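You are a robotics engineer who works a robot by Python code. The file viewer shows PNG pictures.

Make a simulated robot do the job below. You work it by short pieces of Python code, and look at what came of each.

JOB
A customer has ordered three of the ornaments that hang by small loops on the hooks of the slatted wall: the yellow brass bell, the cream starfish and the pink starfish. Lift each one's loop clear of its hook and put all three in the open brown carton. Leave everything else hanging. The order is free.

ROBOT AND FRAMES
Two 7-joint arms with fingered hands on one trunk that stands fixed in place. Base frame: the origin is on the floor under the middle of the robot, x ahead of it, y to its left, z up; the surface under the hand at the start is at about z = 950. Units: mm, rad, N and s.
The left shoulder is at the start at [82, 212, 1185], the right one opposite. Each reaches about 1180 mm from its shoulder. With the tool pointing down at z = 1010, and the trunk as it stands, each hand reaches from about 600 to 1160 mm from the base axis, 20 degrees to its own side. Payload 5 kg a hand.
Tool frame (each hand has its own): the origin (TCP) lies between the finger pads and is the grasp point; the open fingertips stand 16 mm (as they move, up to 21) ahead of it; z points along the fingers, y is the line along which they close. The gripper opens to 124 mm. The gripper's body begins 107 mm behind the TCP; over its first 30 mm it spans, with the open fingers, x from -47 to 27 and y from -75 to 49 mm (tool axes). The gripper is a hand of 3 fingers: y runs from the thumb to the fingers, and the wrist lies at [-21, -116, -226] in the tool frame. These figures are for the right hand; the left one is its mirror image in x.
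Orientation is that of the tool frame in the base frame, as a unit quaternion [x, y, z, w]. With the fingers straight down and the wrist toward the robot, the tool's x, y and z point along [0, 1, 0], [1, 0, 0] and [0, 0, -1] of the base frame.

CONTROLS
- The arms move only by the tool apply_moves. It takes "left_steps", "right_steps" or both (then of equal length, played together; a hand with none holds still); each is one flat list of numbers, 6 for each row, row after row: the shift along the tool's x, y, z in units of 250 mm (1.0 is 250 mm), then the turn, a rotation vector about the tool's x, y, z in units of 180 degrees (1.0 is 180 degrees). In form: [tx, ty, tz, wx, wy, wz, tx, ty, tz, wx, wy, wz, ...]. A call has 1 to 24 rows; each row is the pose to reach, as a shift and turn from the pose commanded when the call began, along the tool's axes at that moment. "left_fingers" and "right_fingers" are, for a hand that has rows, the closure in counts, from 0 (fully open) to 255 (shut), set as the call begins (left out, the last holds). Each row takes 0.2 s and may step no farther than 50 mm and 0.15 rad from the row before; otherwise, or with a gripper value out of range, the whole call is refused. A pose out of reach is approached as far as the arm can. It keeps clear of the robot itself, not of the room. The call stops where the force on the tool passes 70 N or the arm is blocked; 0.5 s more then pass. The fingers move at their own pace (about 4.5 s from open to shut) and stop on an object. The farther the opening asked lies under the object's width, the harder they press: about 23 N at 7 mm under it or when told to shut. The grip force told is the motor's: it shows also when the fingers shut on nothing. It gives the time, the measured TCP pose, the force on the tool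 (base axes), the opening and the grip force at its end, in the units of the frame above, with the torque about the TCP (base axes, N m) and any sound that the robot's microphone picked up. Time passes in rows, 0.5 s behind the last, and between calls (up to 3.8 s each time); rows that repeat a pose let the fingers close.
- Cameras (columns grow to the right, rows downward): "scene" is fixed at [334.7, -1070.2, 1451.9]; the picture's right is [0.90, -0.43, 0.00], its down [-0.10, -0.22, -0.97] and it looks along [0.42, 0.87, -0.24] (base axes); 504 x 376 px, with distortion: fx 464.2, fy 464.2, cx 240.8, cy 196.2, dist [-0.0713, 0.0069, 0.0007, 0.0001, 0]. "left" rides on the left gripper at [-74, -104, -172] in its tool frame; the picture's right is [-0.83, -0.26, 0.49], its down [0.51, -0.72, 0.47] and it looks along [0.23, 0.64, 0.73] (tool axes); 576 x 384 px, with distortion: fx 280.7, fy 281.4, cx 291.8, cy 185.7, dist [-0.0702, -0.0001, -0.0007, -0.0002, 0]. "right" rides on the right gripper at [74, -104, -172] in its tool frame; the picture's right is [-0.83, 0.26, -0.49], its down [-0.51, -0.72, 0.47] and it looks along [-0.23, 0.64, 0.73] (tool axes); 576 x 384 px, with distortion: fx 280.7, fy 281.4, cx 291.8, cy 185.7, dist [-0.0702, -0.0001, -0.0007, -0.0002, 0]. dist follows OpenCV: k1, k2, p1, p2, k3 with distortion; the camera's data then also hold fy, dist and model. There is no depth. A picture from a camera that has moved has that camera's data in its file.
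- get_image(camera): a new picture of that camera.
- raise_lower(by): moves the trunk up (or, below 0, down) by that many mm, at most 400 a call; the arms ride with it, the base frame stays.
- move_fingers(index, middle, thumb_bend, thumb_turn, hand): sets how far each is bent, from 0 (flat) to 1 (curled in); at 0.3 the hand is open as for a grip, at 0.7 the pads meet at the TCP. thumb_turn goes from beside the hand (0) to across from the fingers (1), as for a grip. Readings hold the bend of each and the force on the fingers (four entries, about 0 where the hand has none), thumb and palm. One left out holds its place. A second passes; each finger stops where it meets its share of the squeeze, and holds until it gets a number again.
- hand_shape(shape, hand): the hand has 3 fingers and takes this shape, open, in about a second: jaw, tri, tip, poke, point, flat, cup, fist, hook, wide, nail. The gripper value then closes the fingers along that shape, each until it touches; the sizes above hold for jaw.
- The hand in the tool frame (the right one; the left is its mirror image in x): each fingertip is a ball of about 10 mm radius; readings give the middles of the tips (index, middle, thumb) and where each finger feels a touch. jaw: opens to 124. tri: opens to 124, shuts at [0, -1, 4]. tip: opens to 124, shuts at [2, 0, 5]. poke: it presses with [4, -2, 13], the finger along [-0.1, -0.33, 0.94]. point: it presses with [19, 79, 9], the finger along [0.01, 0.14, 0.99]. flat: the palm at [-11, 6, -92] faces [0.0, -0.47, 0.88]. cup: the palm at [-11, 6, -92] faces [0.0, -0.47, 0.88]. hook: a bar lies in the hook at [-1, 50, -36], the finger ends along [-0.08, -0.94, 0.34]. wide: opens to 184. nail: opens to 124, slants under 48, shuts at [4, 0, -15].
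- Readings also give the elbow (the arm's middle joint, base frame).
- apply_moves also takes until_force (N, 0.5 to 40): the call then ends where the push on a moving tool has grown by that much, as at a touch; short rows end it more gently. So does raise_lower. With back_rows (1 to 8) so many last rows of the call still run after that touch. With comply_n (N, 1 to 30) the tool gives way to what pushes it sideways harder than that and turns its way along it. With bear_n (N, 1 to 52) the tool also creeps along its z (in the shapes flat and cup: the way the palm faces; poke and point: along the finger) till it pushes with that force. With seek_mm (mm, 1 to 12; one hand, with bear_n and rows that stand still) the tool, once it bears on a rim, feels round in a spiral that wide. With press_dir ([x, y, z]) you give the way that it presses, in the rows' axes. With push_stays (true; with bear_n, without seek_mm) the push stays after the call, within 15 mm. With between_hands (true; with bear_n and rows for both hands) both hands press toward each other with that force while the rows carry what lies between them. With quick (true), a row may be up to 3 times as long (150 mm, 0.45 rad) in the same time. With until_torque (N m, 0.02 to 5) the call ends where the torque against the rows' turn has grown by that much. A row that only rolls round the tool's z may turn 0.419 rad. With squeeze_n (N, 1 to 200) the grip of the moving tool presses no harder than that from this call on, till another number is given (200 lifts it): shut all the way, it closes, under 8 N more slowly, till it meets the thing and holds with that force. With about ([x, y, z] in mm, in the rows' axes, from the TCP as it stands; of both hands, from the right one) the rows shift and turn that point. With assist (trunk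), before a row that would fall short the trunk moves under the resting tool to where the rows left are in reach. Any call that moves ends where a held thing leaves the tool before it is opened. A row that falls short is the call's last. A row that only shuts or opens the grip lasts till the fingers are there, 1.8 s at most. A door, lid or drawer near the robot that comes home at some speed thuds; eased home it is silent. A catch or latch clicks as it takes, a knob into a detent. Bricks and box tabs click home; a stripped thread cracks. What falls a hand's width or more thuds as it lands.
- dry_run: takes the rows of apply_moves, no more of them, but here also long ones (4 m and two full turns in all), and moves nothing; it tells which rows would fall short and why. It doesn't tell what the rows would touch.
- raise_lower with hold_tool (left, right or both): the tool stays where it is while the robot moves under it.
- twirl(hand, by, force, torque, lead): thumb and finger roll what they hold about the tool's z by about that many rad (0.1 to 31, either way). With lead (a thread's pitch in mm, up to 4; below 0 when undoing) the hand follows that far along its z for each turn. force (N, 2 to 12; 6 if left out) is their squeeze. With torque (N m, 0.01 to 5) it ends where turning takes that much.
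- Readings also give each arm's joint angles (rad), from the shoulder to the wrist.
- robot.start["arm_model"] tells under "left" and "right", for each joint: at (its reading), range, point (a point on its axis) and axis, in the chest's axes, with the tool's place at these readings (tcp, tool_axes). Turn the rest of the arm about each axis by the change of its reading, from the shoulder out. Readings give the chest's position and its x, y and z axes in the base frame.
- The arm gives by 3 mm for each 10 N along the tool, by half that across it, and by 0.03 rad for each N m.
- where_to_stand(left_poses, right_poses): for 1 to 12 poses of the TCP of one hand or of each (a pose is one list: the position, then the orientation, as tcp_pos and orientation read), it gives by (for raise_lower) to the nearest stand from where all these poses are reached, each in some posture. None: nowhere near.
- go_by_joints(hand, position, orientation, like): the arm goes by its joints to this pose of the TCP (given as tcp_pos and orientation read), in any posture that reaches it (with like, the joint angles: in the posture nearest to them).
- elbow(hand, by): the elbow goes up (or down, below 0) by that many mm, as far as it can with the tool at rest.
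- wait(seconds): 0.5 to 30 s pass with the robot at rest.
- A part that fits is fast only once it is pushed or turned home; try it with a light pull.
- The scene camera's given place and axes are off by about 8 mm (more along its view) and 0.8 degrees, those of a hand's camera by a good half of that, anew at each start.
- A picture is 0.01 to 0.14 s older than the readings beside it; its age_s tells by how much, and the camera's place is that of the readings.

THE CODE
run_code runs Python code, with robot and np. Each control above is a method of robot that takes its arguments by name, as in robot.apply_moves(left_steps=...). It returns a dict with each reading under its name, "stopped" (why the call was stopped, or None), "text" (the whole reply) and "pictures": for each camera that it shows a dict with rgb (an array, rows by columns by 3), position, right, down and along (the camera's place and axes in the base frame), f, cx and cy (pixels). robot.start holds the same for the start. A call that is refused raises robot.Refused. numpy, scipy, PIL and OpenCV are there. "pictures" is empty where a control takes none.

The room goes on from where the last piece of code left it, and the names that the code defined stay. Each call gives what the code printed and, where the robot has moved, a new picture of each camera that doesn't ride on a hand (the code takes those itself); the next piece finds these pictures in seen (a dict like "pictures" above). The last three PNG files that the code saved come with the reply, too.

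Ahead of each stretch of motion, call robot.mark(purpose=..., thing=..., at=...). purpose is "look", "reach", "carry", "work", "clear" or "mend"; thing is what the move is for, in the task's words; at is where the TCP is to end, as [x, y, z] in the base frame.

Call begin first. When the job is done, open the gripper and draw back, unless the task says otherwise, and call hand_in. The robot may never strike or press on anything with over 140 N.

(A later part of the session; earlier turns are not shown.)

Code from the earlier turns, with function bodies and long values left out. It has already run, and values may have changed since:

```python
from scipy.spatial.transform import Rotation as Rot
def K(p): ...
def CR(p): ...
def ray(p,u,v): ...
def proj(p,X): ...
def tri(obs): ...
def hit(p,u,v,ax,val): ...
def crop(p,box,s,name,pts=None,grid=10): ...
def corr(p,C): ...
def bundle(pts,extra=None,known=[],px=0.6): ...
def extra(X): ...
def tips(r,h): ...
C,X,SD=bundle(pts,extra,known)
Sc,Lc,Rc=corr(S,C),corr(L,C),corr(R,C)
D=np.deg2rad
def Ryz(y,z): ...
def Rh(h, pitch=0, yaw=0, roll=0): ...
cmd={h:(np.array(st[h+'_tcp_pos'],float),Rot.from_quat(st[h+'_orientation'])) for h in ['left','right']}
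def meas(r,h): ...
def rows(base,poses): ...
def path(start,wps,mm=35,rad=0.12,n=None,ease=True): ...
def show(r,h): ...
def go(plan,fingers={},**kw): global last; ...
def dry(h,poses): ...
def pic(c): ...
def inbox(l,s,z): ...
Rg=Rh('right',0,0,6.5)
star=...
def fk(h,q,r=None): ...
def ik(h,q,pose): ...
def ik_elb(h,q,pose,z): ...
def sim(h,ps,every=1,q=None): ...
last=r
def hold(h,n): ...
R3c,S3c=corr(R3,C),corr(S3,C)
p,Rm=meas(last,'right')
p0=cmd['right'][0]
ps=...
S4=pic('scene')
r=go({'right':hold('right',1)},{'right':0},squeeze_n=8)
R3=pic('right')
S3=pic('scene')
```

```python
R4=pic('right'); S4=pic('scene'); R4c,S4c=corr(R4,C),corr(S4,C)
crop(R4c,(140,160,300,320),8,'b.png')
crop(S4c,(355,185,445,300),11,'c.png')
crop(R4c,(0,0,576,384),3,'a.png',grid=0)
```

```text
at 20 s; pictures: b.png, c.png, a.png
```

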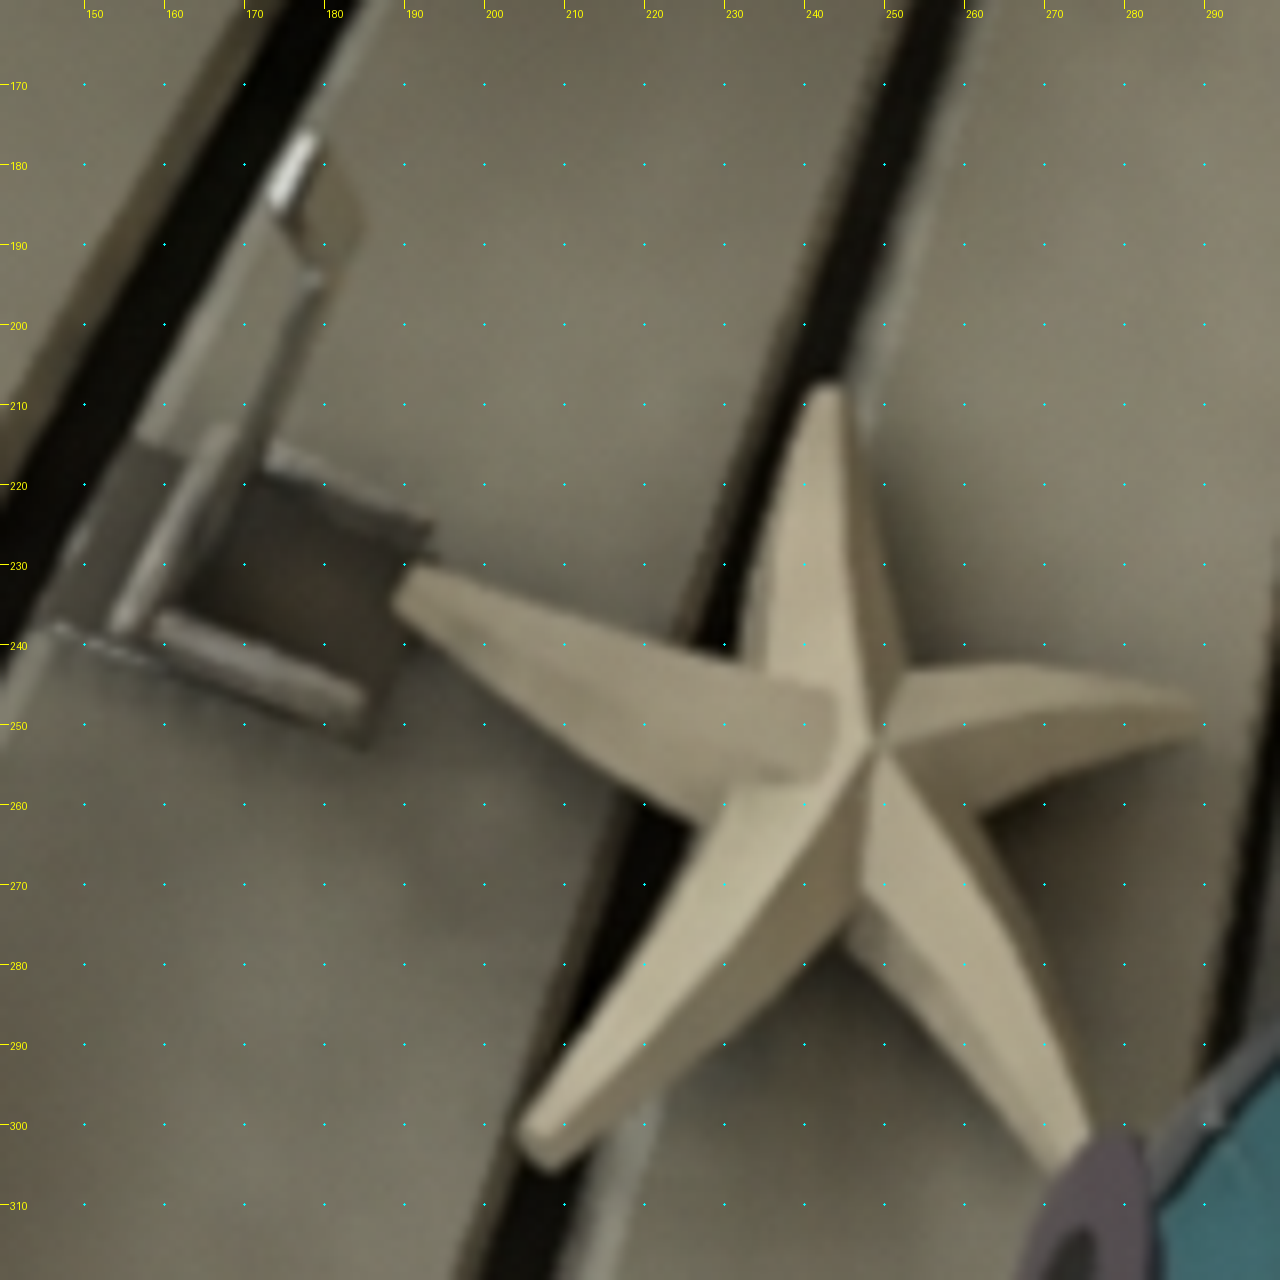

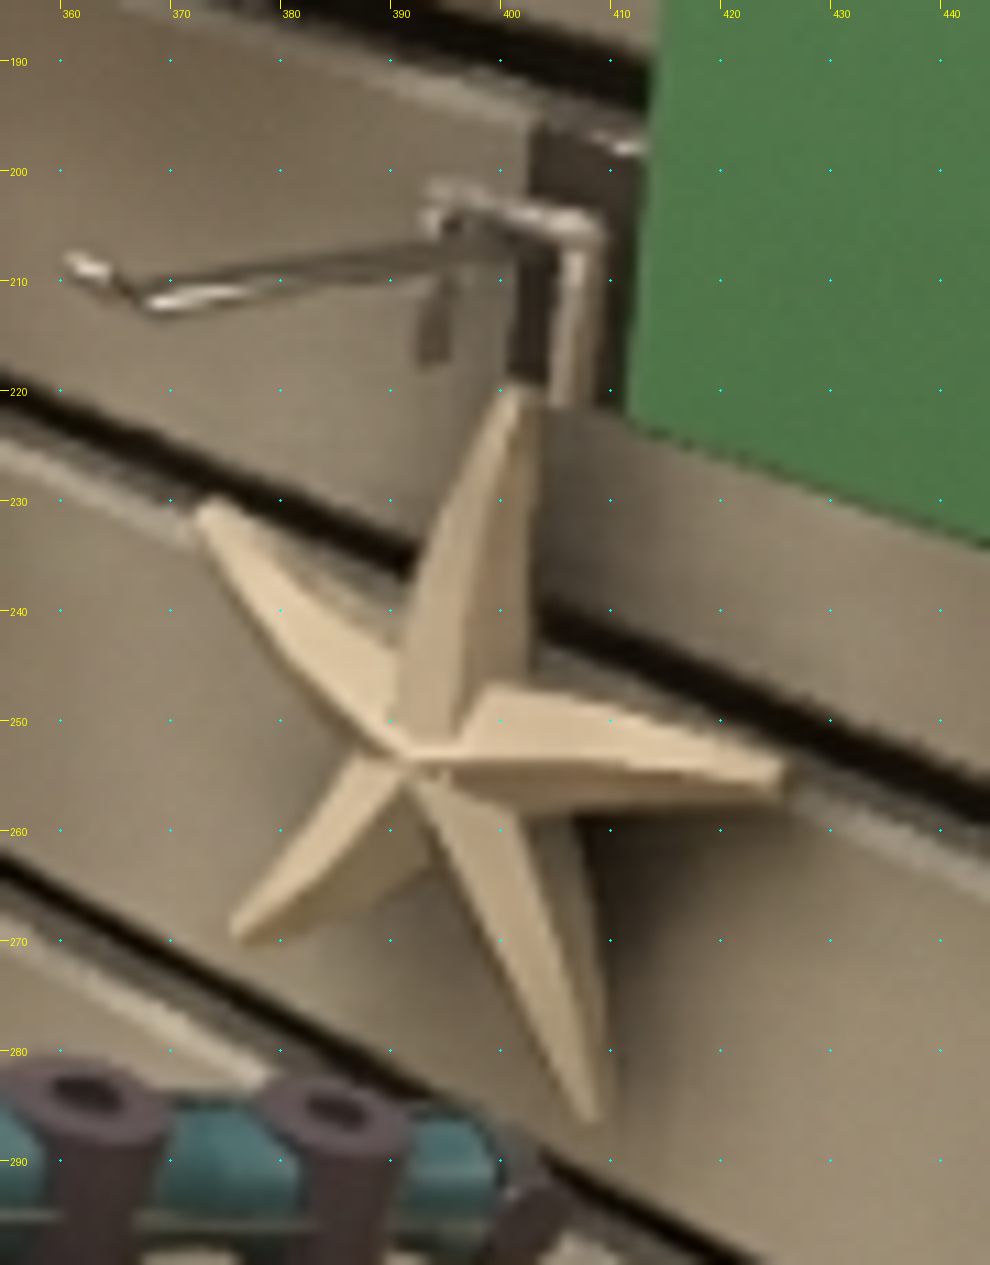

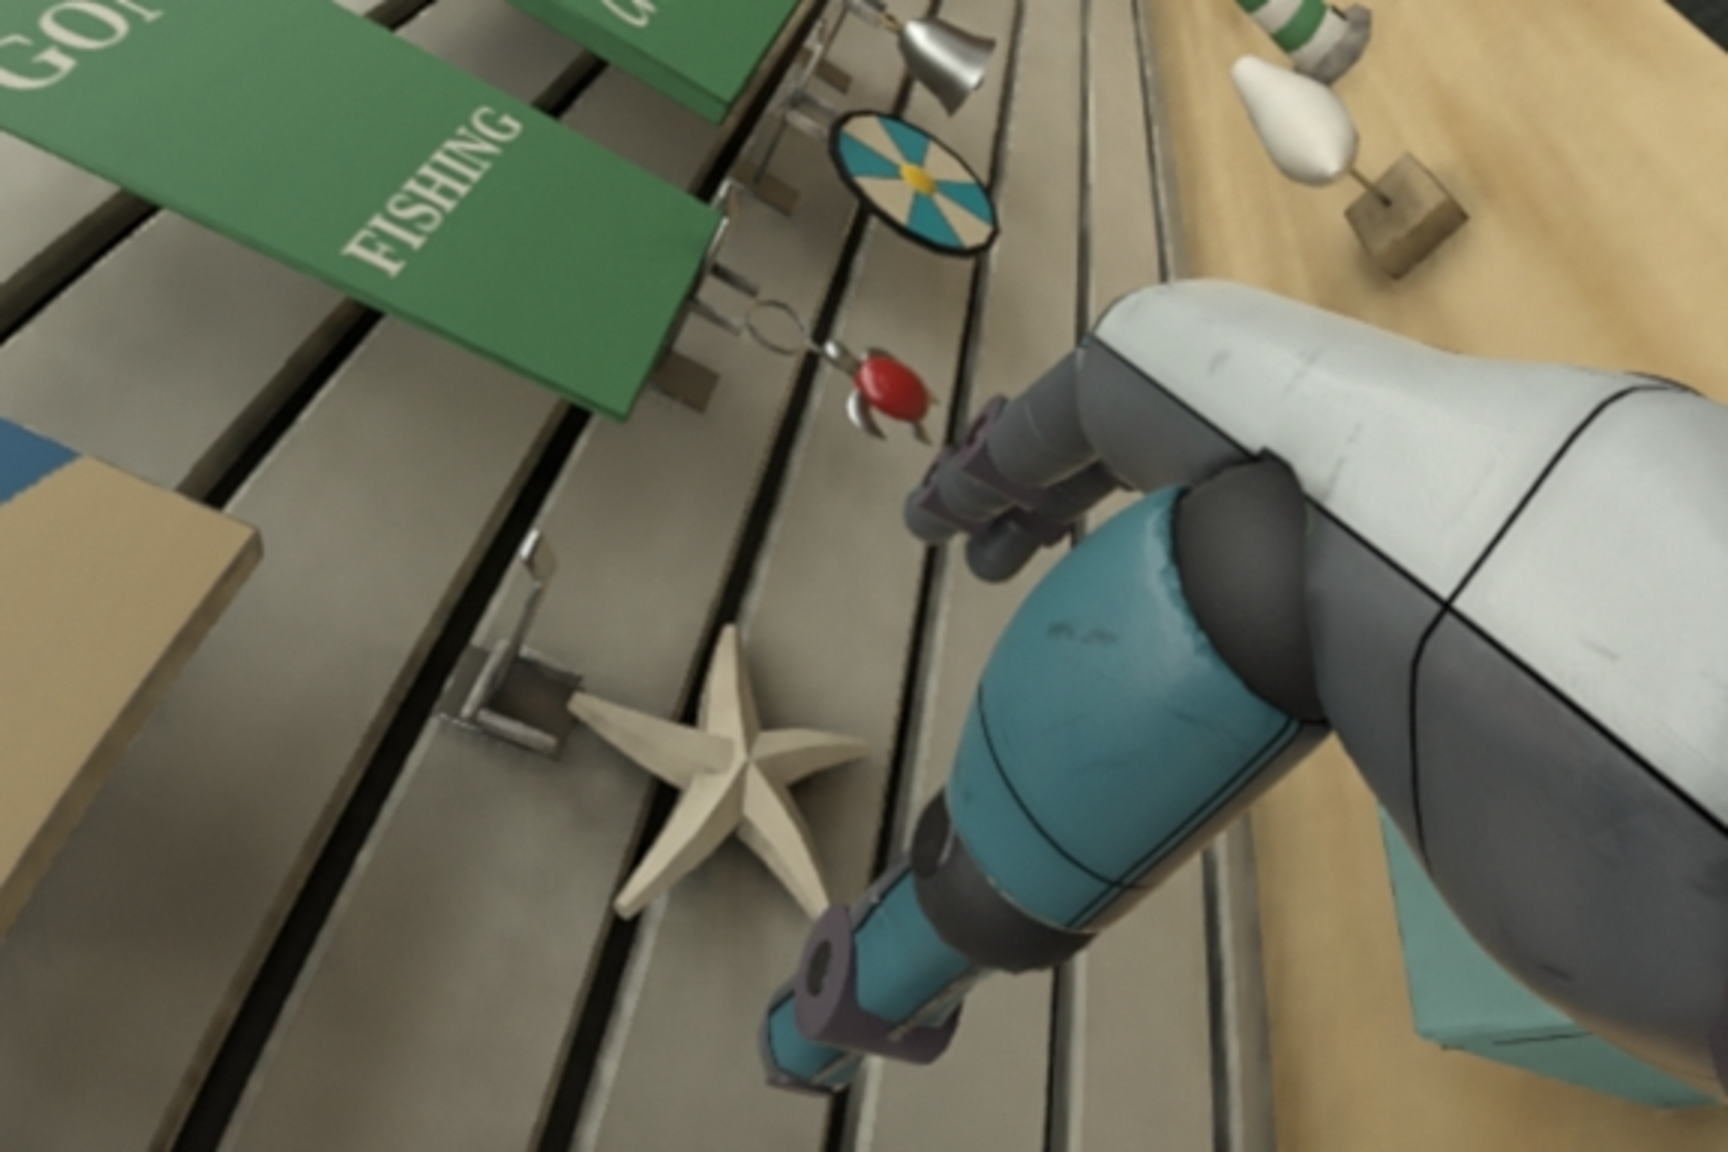

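```python
T={}
for n,o in dict(top=[(S4c,402,219.7),(R4c,190.3,233)],armL=[(S4c,373.7,231),(R4c,206.5,303.5)],armR=[(S4c,425.5,255.5),(R4c,243.3,208)],legR=[(S4c,408.5,286.3),(R4c,288.7,249.5)],legL=[(S4c,376.3,269.3),(R4c,275.5,309)],c=[(S4c,392,253.3),(R4c,249,252.5)],loopL=[(S4c,394.7,202),(R4c,155,237)],loopR=[(S4c,407.7,205.5),(R4c,167.3,214)],plateLb=[(S4c,400.8,218.5),(R4c,185.3,253.5)],plateLt=[(S4c,402.7,195.5),(R4c,145.5,238)],tip=[(S4c,361.5,208.3),(R4c,176,180.5)]).items():
    T[n],e=tri(o); print(n,T[n],e)
V=np.array([T[k] for k in['top','armL','armR','legL','legR']]); print(V.mean(0),np.linalg.svd(V-V.mean(0))[2][2])
# wall: groove's upper edge seen from both
for xw in [826,828,830,832,834]:
    print(xw,hit(Sc,440,253.5,0,xw)[2].round(1),hit(Sc,350,216,0,xw)[2].round(1),hit(R4c,248.5,170,0,xw)[2].round(1),hit(R4c,200.5,310,0,xw)[2].round(1))
p,Rm=meas(last,'right')
for n,o in dict(iDIPcap=[(S4c,385.3,285.3),(R4c,313,155)],iPIPcap=[(S4c,362.3,284),(R4c,327,142)],tIPcap=[(S4c,319.5,247.3),(R4c,272.3,321.5)]).items():
    Xx,e=tri(o); print(n,Rm.inv().apply(Xx-p),e)
```

```text
top [ 816.855 -603.071 1248.76 ] [array([0. , 0.2]), array([-0.3, -0. ])]
armL [ 811.279 -551.952 1216.928] [array([ 0., -0.]), array([0., 0.])]
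armR [ 820.595 -649.755 1209.815] [array([ 0.1, -0.4]), array([0.5, 0.1])]
legR [ 819.871 -625.888 1152.643] [array([ 0.1, -0.2]), array([0.3, 0. ])]
legL [ 811.829 -564.542 1157.773] [array([ 0.1, -0.4]), array([0.7, 0.1])]
c [ 805.226 -600.971 1197.354] [array([-0.1,  0.4]), array([-0.8, -0.1])]
loopL [ 814.238 -587.995 1272.622] [array([-0. , -0.2]), array([0.3, 0. ])]
loopR [ 816.858 -611.357 1272.522] [array([0., 0.]), array([-0.1, -0. ])]
plateLb [ 828.698 -588.951 1245.119] [array([0. , 0.1]), array([-0.3, -0. ])]
plateLt [ 828.21  -589.062 1280.427] [array([0. , 0.3]), array([-0.7, -0. ])]
tip [ 741.726 -600.133 1274.222] [array([0. , 0.3]), array([-0.7, -0.1])]
[ 816.086 -599.041 1197.184] [-0.995 -0.105 -0.001]
826 1218.2 1218.3 1216.9 1217.0
828 1217.3 1217.4 1216.6 1216.7
830 1216.4 1216.5 1216.2 1216.3
832 1215.4 1215.5 1215.8 1215.9
834 1214.5 1214.6 1215.4 1215.5
iDIPcap [ 20.891  66.515 -15.181] [array([-0.4,  0.9]), array([-1.6, -0.1])]
iPIPcap [ 23.252  54.921 -43.62 ] [array([-0.2,  0.4]), array([-0.8, -0.1])]
tIPcap [ 14.997 -67.418 -24.187] [array([ 0.1, -0.3]), array([0.7, 0.1])]
at 20 s; pictures: none, as the robot has not moved
```

```python
Rg2=Rh('right',0,0,-15.8)
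Rg2=Rot.from_euler('z',D(2))*Rot.from_rotvec(Rg2.apply([0,1,0])*D(4.5))*Rg2
c=np.array([816,-599.7,1197.3])
pg=c+Rg2.apply([1.75,2,-4.5]); 
tp=np.array([[8.5,56,7.2],[-15.5,55,5],[0,-54,3.5]])
pg[0]+=819.5-(pg+Rg2.apply(tp))[:2,0].max()
print(pg,pg+Rg2.apply(tp), pg+Rg2.apply([[7.7,61.3,7.5],[-16.8,67.3,4.9],[0.3,-67.9,3.5]]))
robot.mark(purpose='mend',thing='cream starfish',at=[float(v) for v in pg])
ps=path(cmd['right'],[(pg+[-32,0,0],Rg2),(pg+[-8,0,0],Rg2)],mm=12,rad=0.1)
r=go({'right':ps},{'right':18})
pm,Rm=meas(r,'right'); cmd['right']=(pm,Rm)
r=go({'right':path(cmd['right'],[(pg,Rg2)],n=4)},until_force=2.5)
print(tips(r,'right'))
R5=pic('right'); S5=pic('scene')
crop(corr(R5,C),(170,120,400,360),5,'b.png',pts=np.vstack([V,tips(r,'right')]))
crop(corr(S5,C),(310,170,470,320),8,'c.png',pts=np.vstack([V,tips(r,'right')]))
```

```text
[ 811.198 -601.406 1199.184] [[ 819.5   -652.571 1223.128]
 [ 819.385 -658.177 1199.668]
 [ 812.87  -549.281 1184.745]] [[ 820.047 -657.865 1223.827]
 [ 819.813 -670.36  1201.762]
 [ 812.376 -535.834 1181.248]]
t 22.4 stopped None
   right_tcp_pos [802.6, -600.6, 1199.4]
   right_orientation [0.67, 0.113, 0.729, 0.079]
   right_ft_force [-0.3, -0.7, -0.1]
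   right_wrist_torque [0.02, 0.01, 0.0]
   right_gripper_width 113.6
   right_grasp_force 0.1
   right_shape jaw
   right_bend [0.32, 0.33, 0.34, 0.98]
   right_finger forces [0.0, 0.0, 0.0, 0.0, 0.1, 0.1]
   right_fingertips [[8.5, 66.9, 5.4], [-14.5, 67.7, 4.8], [0.0, -68.8, 2.5]]
   right_joint angles [0.52, 0.248, 0.391, 1.637, -0.471, -0.309, 1.895]
   right_elbow [205.1, -342.9, 949.7]
   right joints allow a turn about the tool's z of [3.142, -5.061]
   off cmd [-0.6  0.8  0.2] [ 0.002 -0.     0.003]
t 23.9 stopped stopped in row 4 (right hand): the force on the tool changed by as much as was asked; the commanded pose now lies on the row's line, as far along as the tool got
   right_tcp_pos [809.7, -601.9, 1200.4]
   right_orientation [0.67, 0.112, 0.729, 0.08]
   right_ft_force [-0.4, -0.4, 0.0]
   right_wrist_torque [0.01, 0.03, -0.01]
   right_gripper_width 113.6
   right_grasp_force 0.1
   right_shape jaw
   right_bend [0.32, 0.33, 0.34, 0.98]
   right_finger forces [0.0, 0.2, 0.0, 0.1, 0.0, 0.0]
   right_fingertips [[8.5, 66.9, 5.4], [-14.8, 67.1, 4.8], [0.0, -68.8, 2.5]]
   right_joint angles [0.538, 0.244, 0.393, 1.618, -0.476, -0.3, 1.89]
   right_elbow [210.6, -340.3, 956.3]
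   right joints allow a turn about the tool's z of [3.142, -5.061]
   stopped in row 4 (right hand) the force on the tool changed by as much as was asked; the commanded pose now lies on the row's line, as far along as the tool got
   off cmd [0. 0. 0.] [0. 0. 0.]
[[ 816.56  -663.692 1227.079]
 [ 818.037 -670.137 1204.728]
 [ 809.886 -535.568 1181.968]]
at 24 s; pictures: scene, b.png, c.png
```

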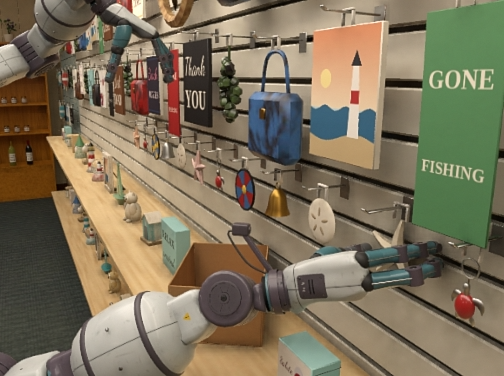

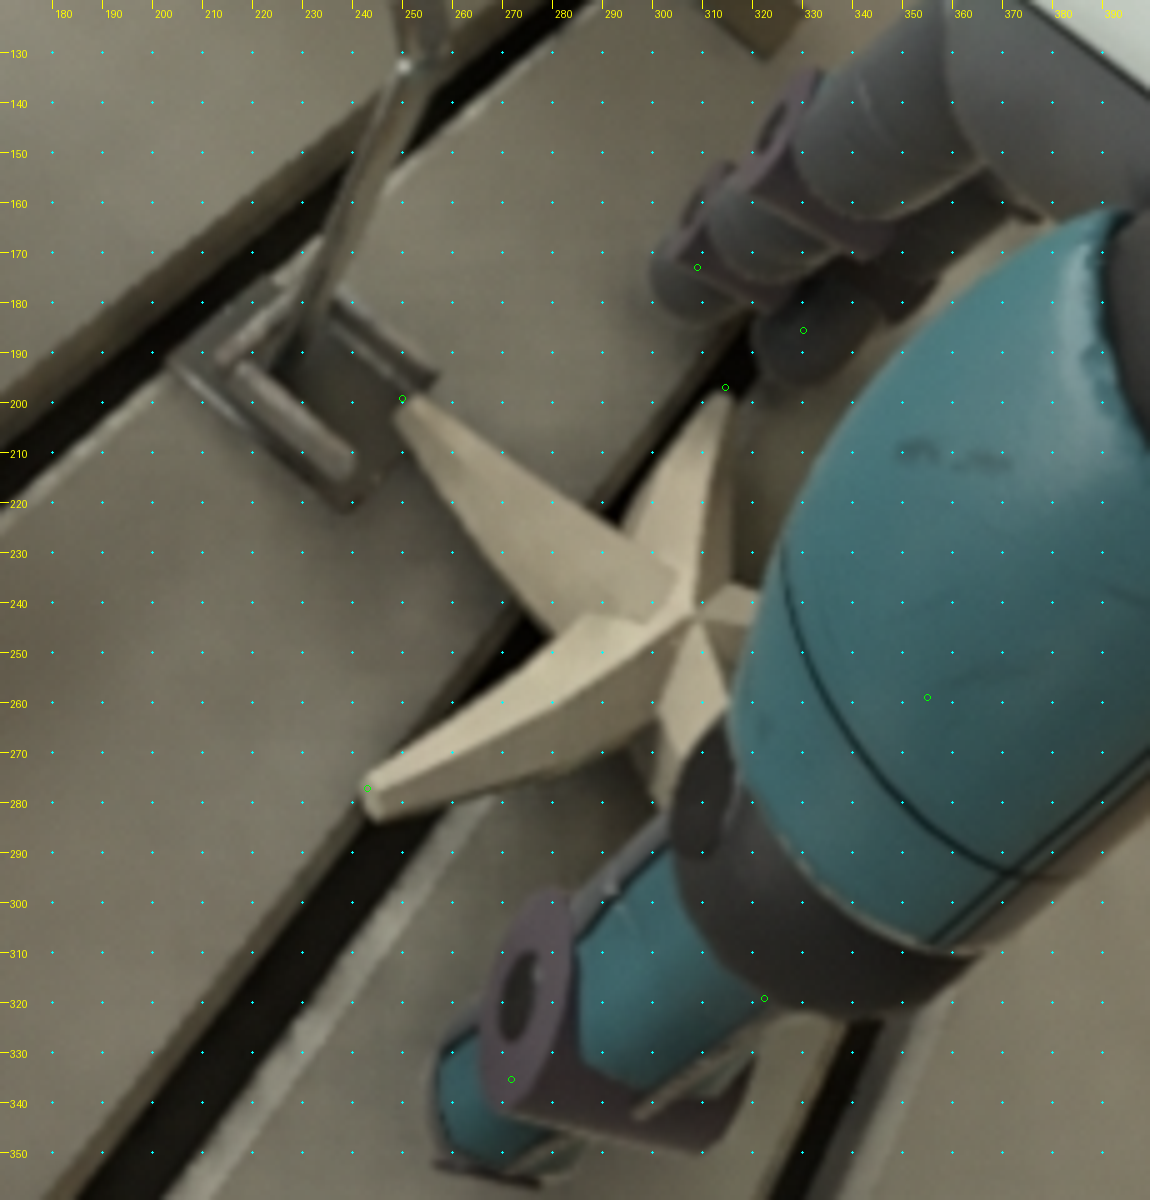

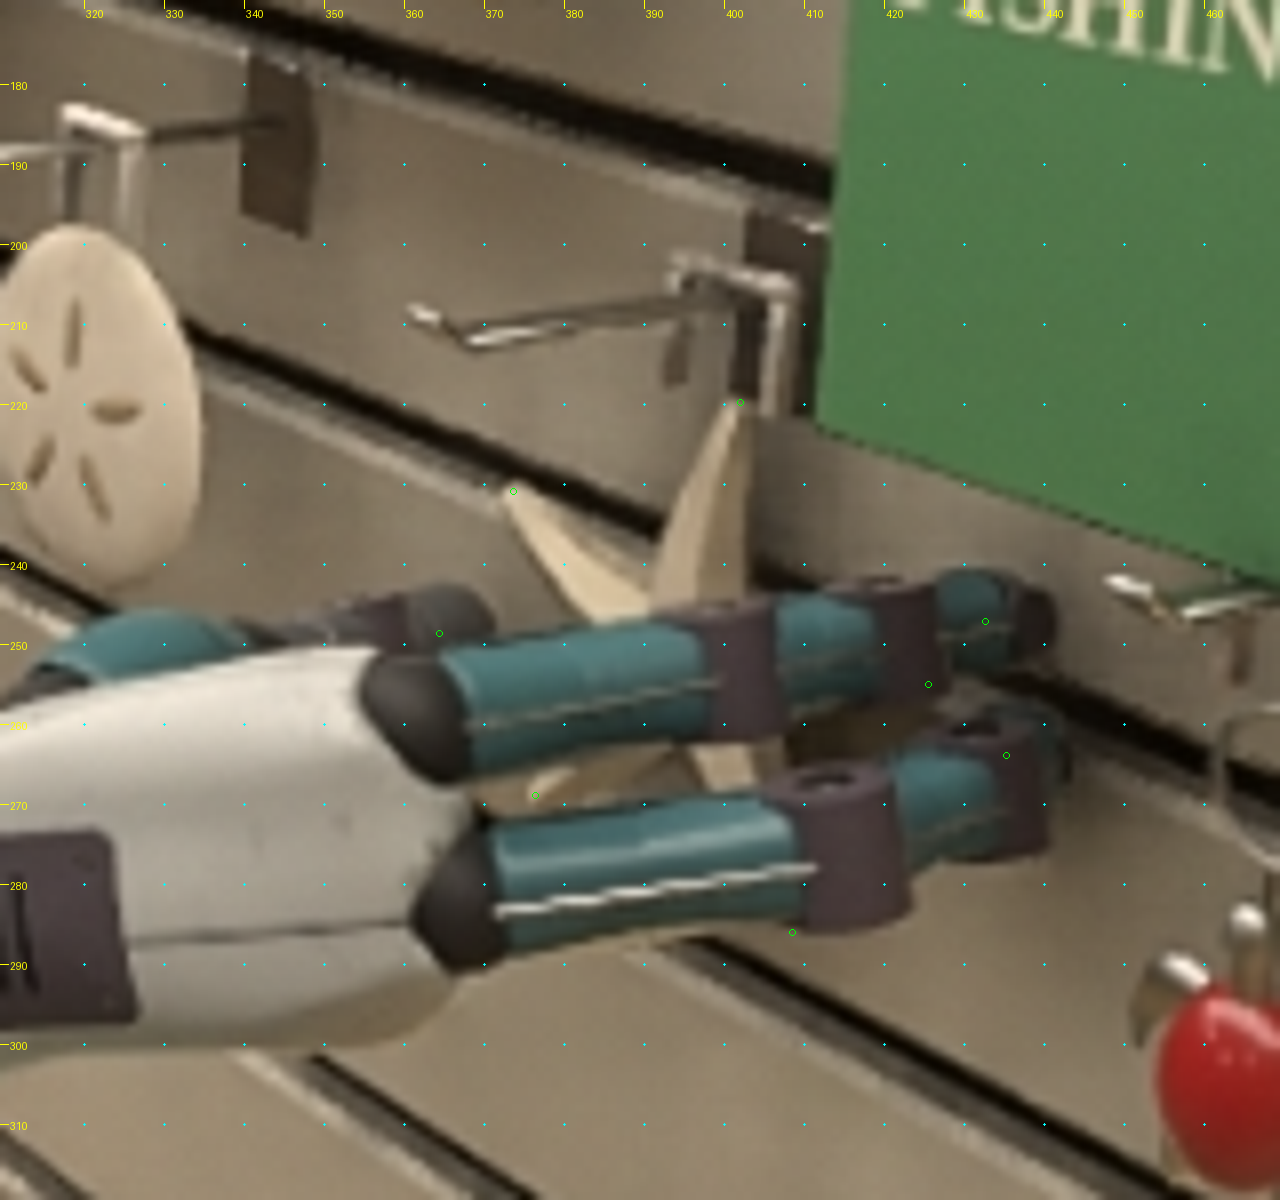

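```python
p0,R0=cmd['right']
r=go({'right':[(p0+[-0.2,0,-0.5],R0)]*3},{'right':255},squeeze_n=7)
print(tips(r,'right'))
R5=pic('right'); S5=pic('scene')
crop(corr(R5,C),(170,120,400,360),5,'b.png',pts=np.vstack([V,tips(r,'right')]))
crop(corr(S5,C),(310,170,470,320),8,'c.png',pts=np.vstack([V,tips(r,'right')]))
```

```text
t 25.9 stopped None
   right_tcp_pos [808.4, -601.0, 1198.6]
   right_orientation [0.67, 0.112, 0.729, 0.08]
   right_ft_force [-1.1, -0.3, 0.2]
   right_mean force [-1.2, 0.22, -0.19]
   right_wrist_torque [0.0, -0.01, -0.06]
   right_gripper_width 89.4
   right_grasp_force 6.8
   right_shape jaw
   right_bend [0.35, 0.43, 0.45, 0.99]
   right_finger forces [0.1, 3.8, 0.1, 0.1, 4.0, 0.0]
   right_fingertips [[8.2, 59.2, 6.5], [-16.4, 51.6, 3.9], [0.1, -48.4, 3.1]]
   right_touch [None, [-12.2, 49.6, 14.0], [-0.3, -39.8, 2.8]]
   right_joint angles [0.536, 0.243, 0.394, 1.618, -0.478, -0.3, 1.89]
   right_elbow [210.6, -340.3, 956.3]
   right joints allow a turn about the tool's z of [3.142, -5.061]
   off cmd [-1.1  0.9 -1.3] [0. 0. 0.]
[[ 816.124 -655.402 1222.991]
 [ 815.465 -654.802 1197.128]
 [ 809.857 -554.234 1185.832]]
at 26 s; pictures: scene, b.png, c.png
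```

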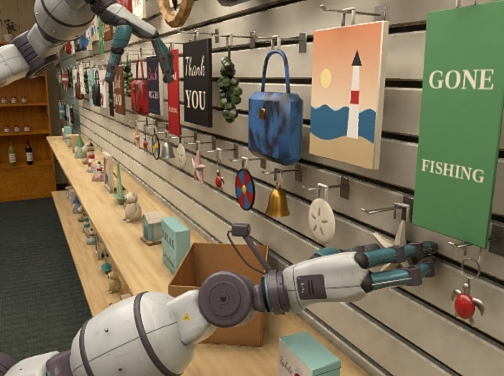

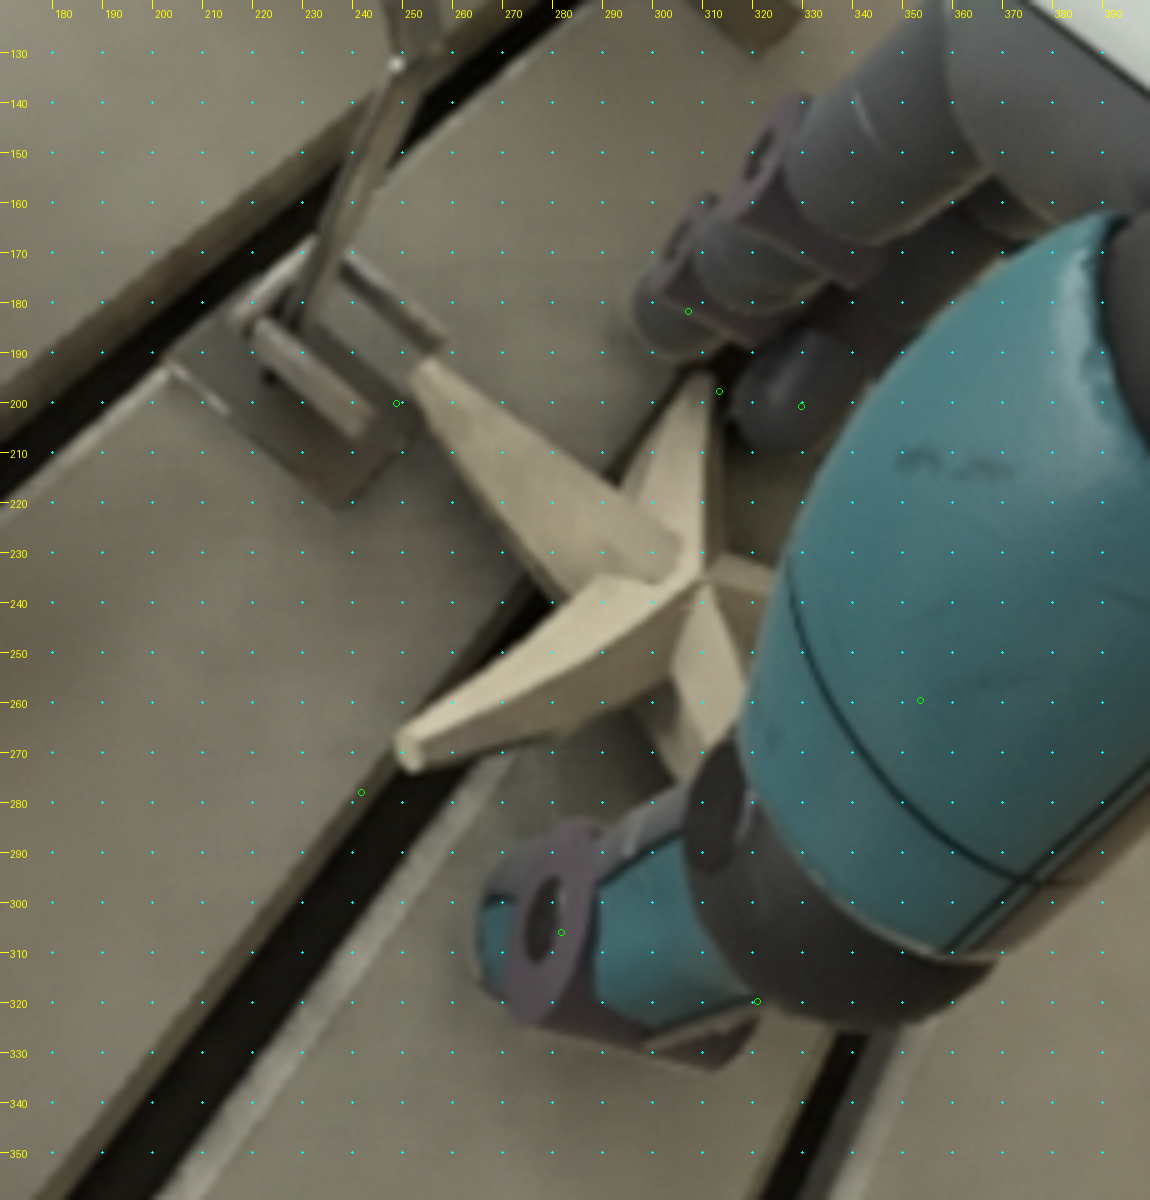

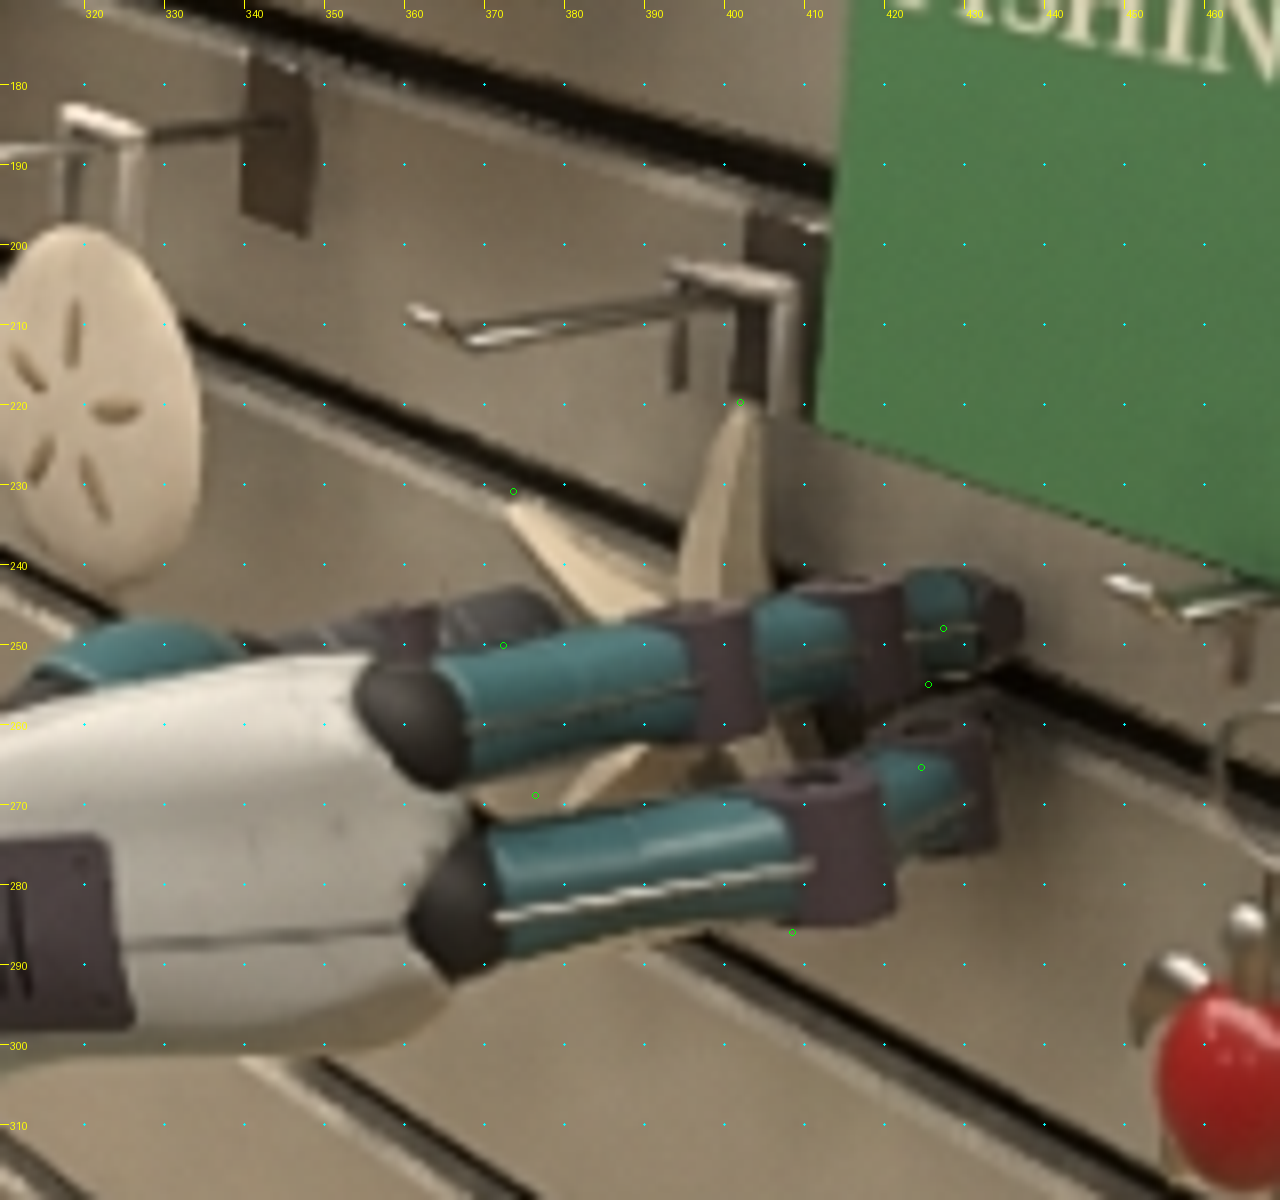

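```python
p0,R0=meas(last,'right'); cmd['right']=(p0,R0)
robot.mark(purpose='mend',thing='cream starfish',at=[float(v) for v in p0+[-34,3,1]])
ps=[(p0+np.array(d,float),R0) for d in [(-1.5,1,1.5),(-4,2,3),(-8,3,4),(-13,3,4),(-18,3,4),(-23,3,4),(-28,3,4),(-32,3,4),(-34,3,4)]]
r=go({'right':ps},until_force=4)
print(tips(r,'right'))
R5=pic('right'); S5=pic('scene')
crop(corr(R5,C),(170,120,400,360),5,'b.png',pts=np.vstack([V,tips(r,'right')]))
crop(corr(S5,C),(310,170,470,320),8,'c.png',pts=np.vstack([V,tips(r,'right')]))
```

```text
t 27.8 stopped stopped in row 8 (right hand): the held thing left the tool; the commanded pose is now the measured one
   right_tcp_pos [778.8, -599.1, 1203.3]
   right_orientation [0.67, 0.112, 0.729, 0.081]
   right_ft_force [0.3, 0.4, 0.0]
   right_wrist_torque [0.0, 0.01, 0.03]
   right_gripper_width 74.3
   right_grasp_force 0.1
   right_shape jaw
   right_bend [0.36, 0.49, 0.5, 1.0]
   right_finger forces [0.1, 0.0, 0.1, 0.1, 0.0, 0.0]
   right_fingertips [[9.2, 60.8, 5.2], [-14.6, 42.2, 4.7], [-0.8, -40.8, 3.4]]
   right_joint angles [0.473, 0.255, 0.398, 1.707, -0.436, -0.34, 1.878]
   right_elbow [184.0, -347.9, 943.0]
   right joints allow a turn about the tool's z of [2.967, -5.061]
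   stopped in row 8 (right hand) the held thing left the tool; the commanded pose is now the measured one
   off cmd [0. 0. 0.] [0. 0. 0.]
[[ 785.108 -654.822 1229.06 ]
 [ 786.123 -643.347 1201.133]
 [ 780.95  -559.888 1191.696]]
at 28 s; pictures: scene, b.png, c.png
```

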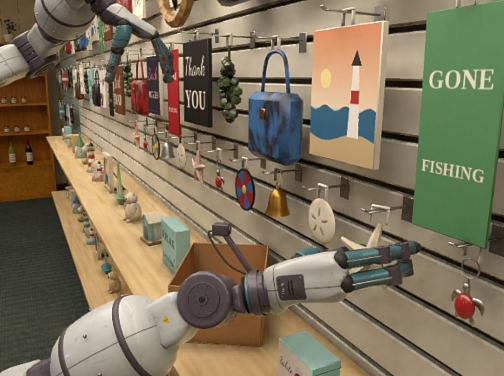

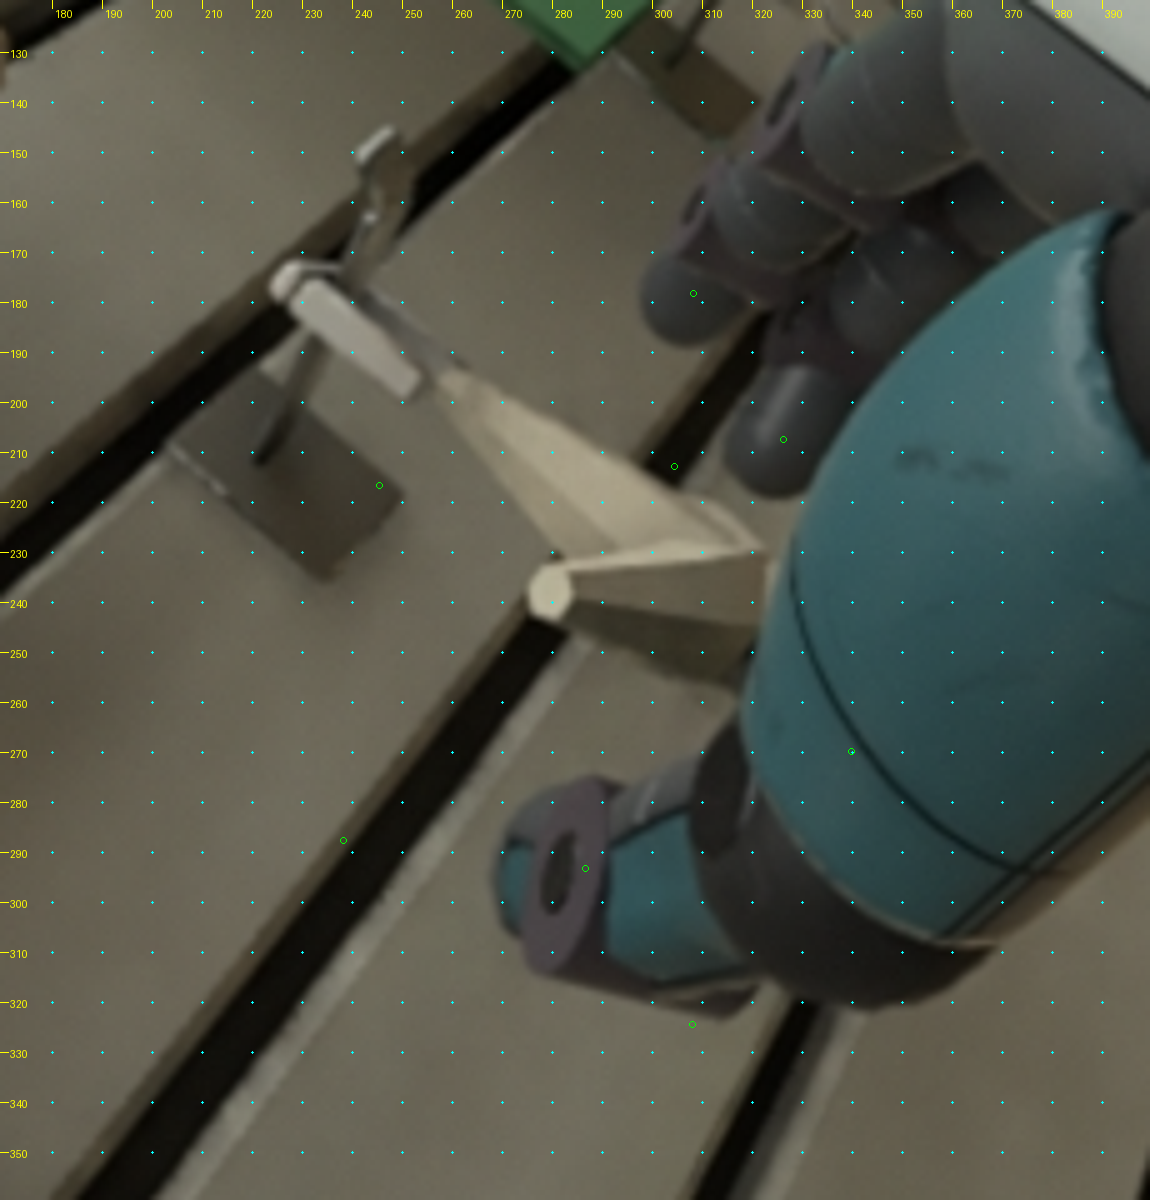

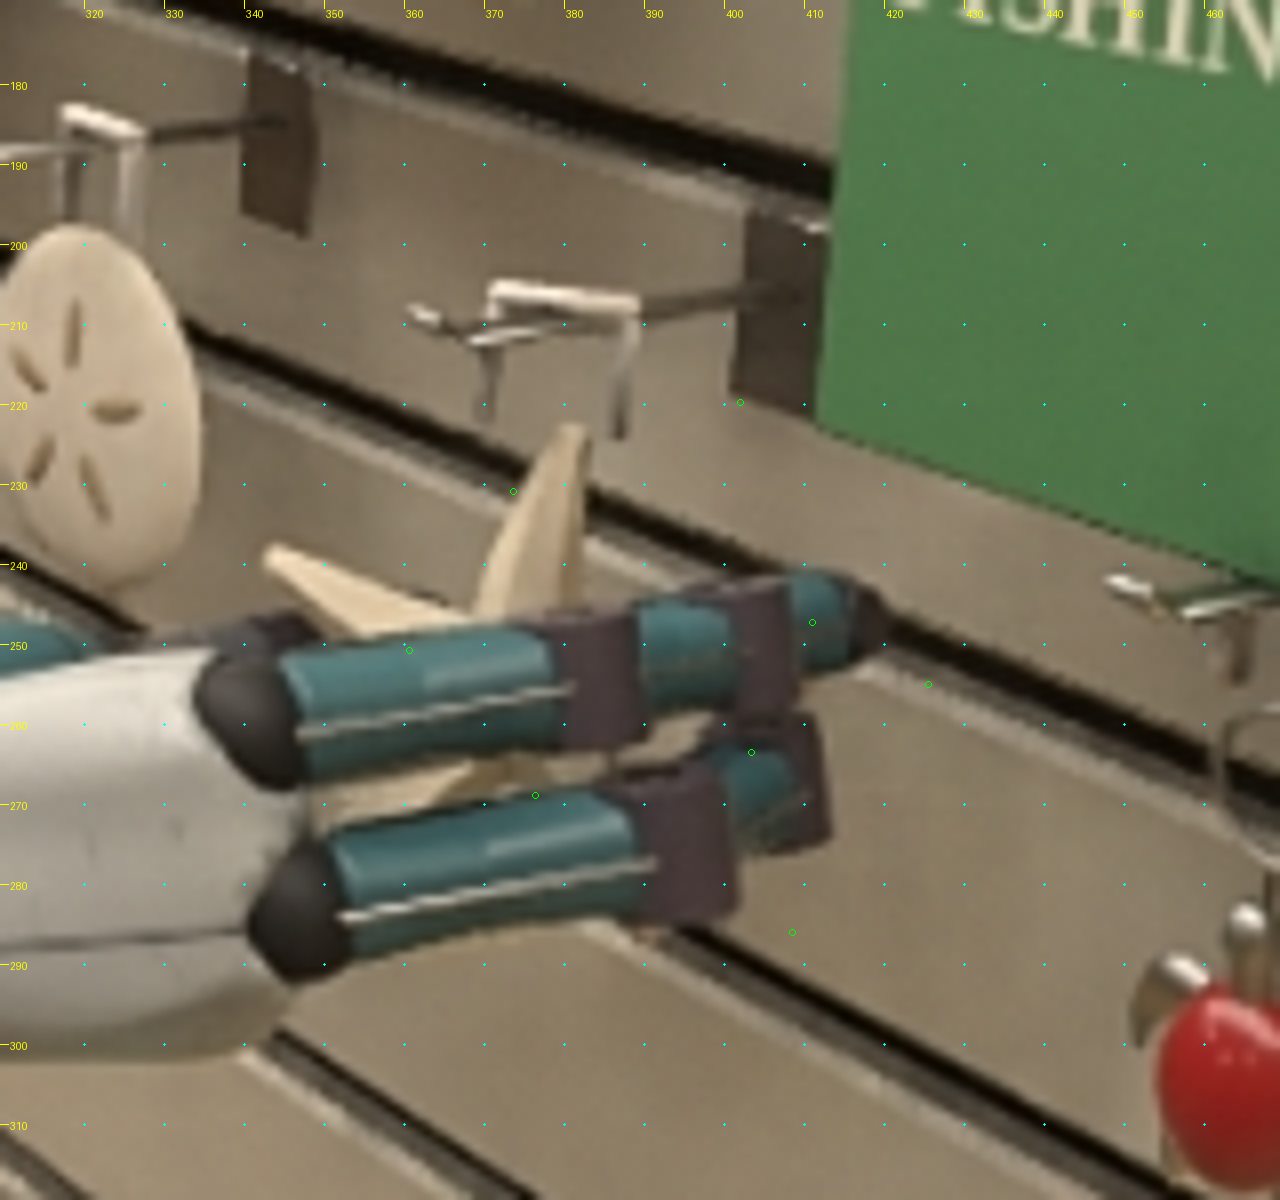

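```python
R6=pic('right'); S6=pic('scene'); R6c,S6c=corr(R6,C),corr(S6,C)
crop(R6c,(200,130,360,290),8,'b.png')
crop(S6c,(320,185,440,295),10,'c.png')
```

```text
at 29 s; pictures: b.png, c.png
```

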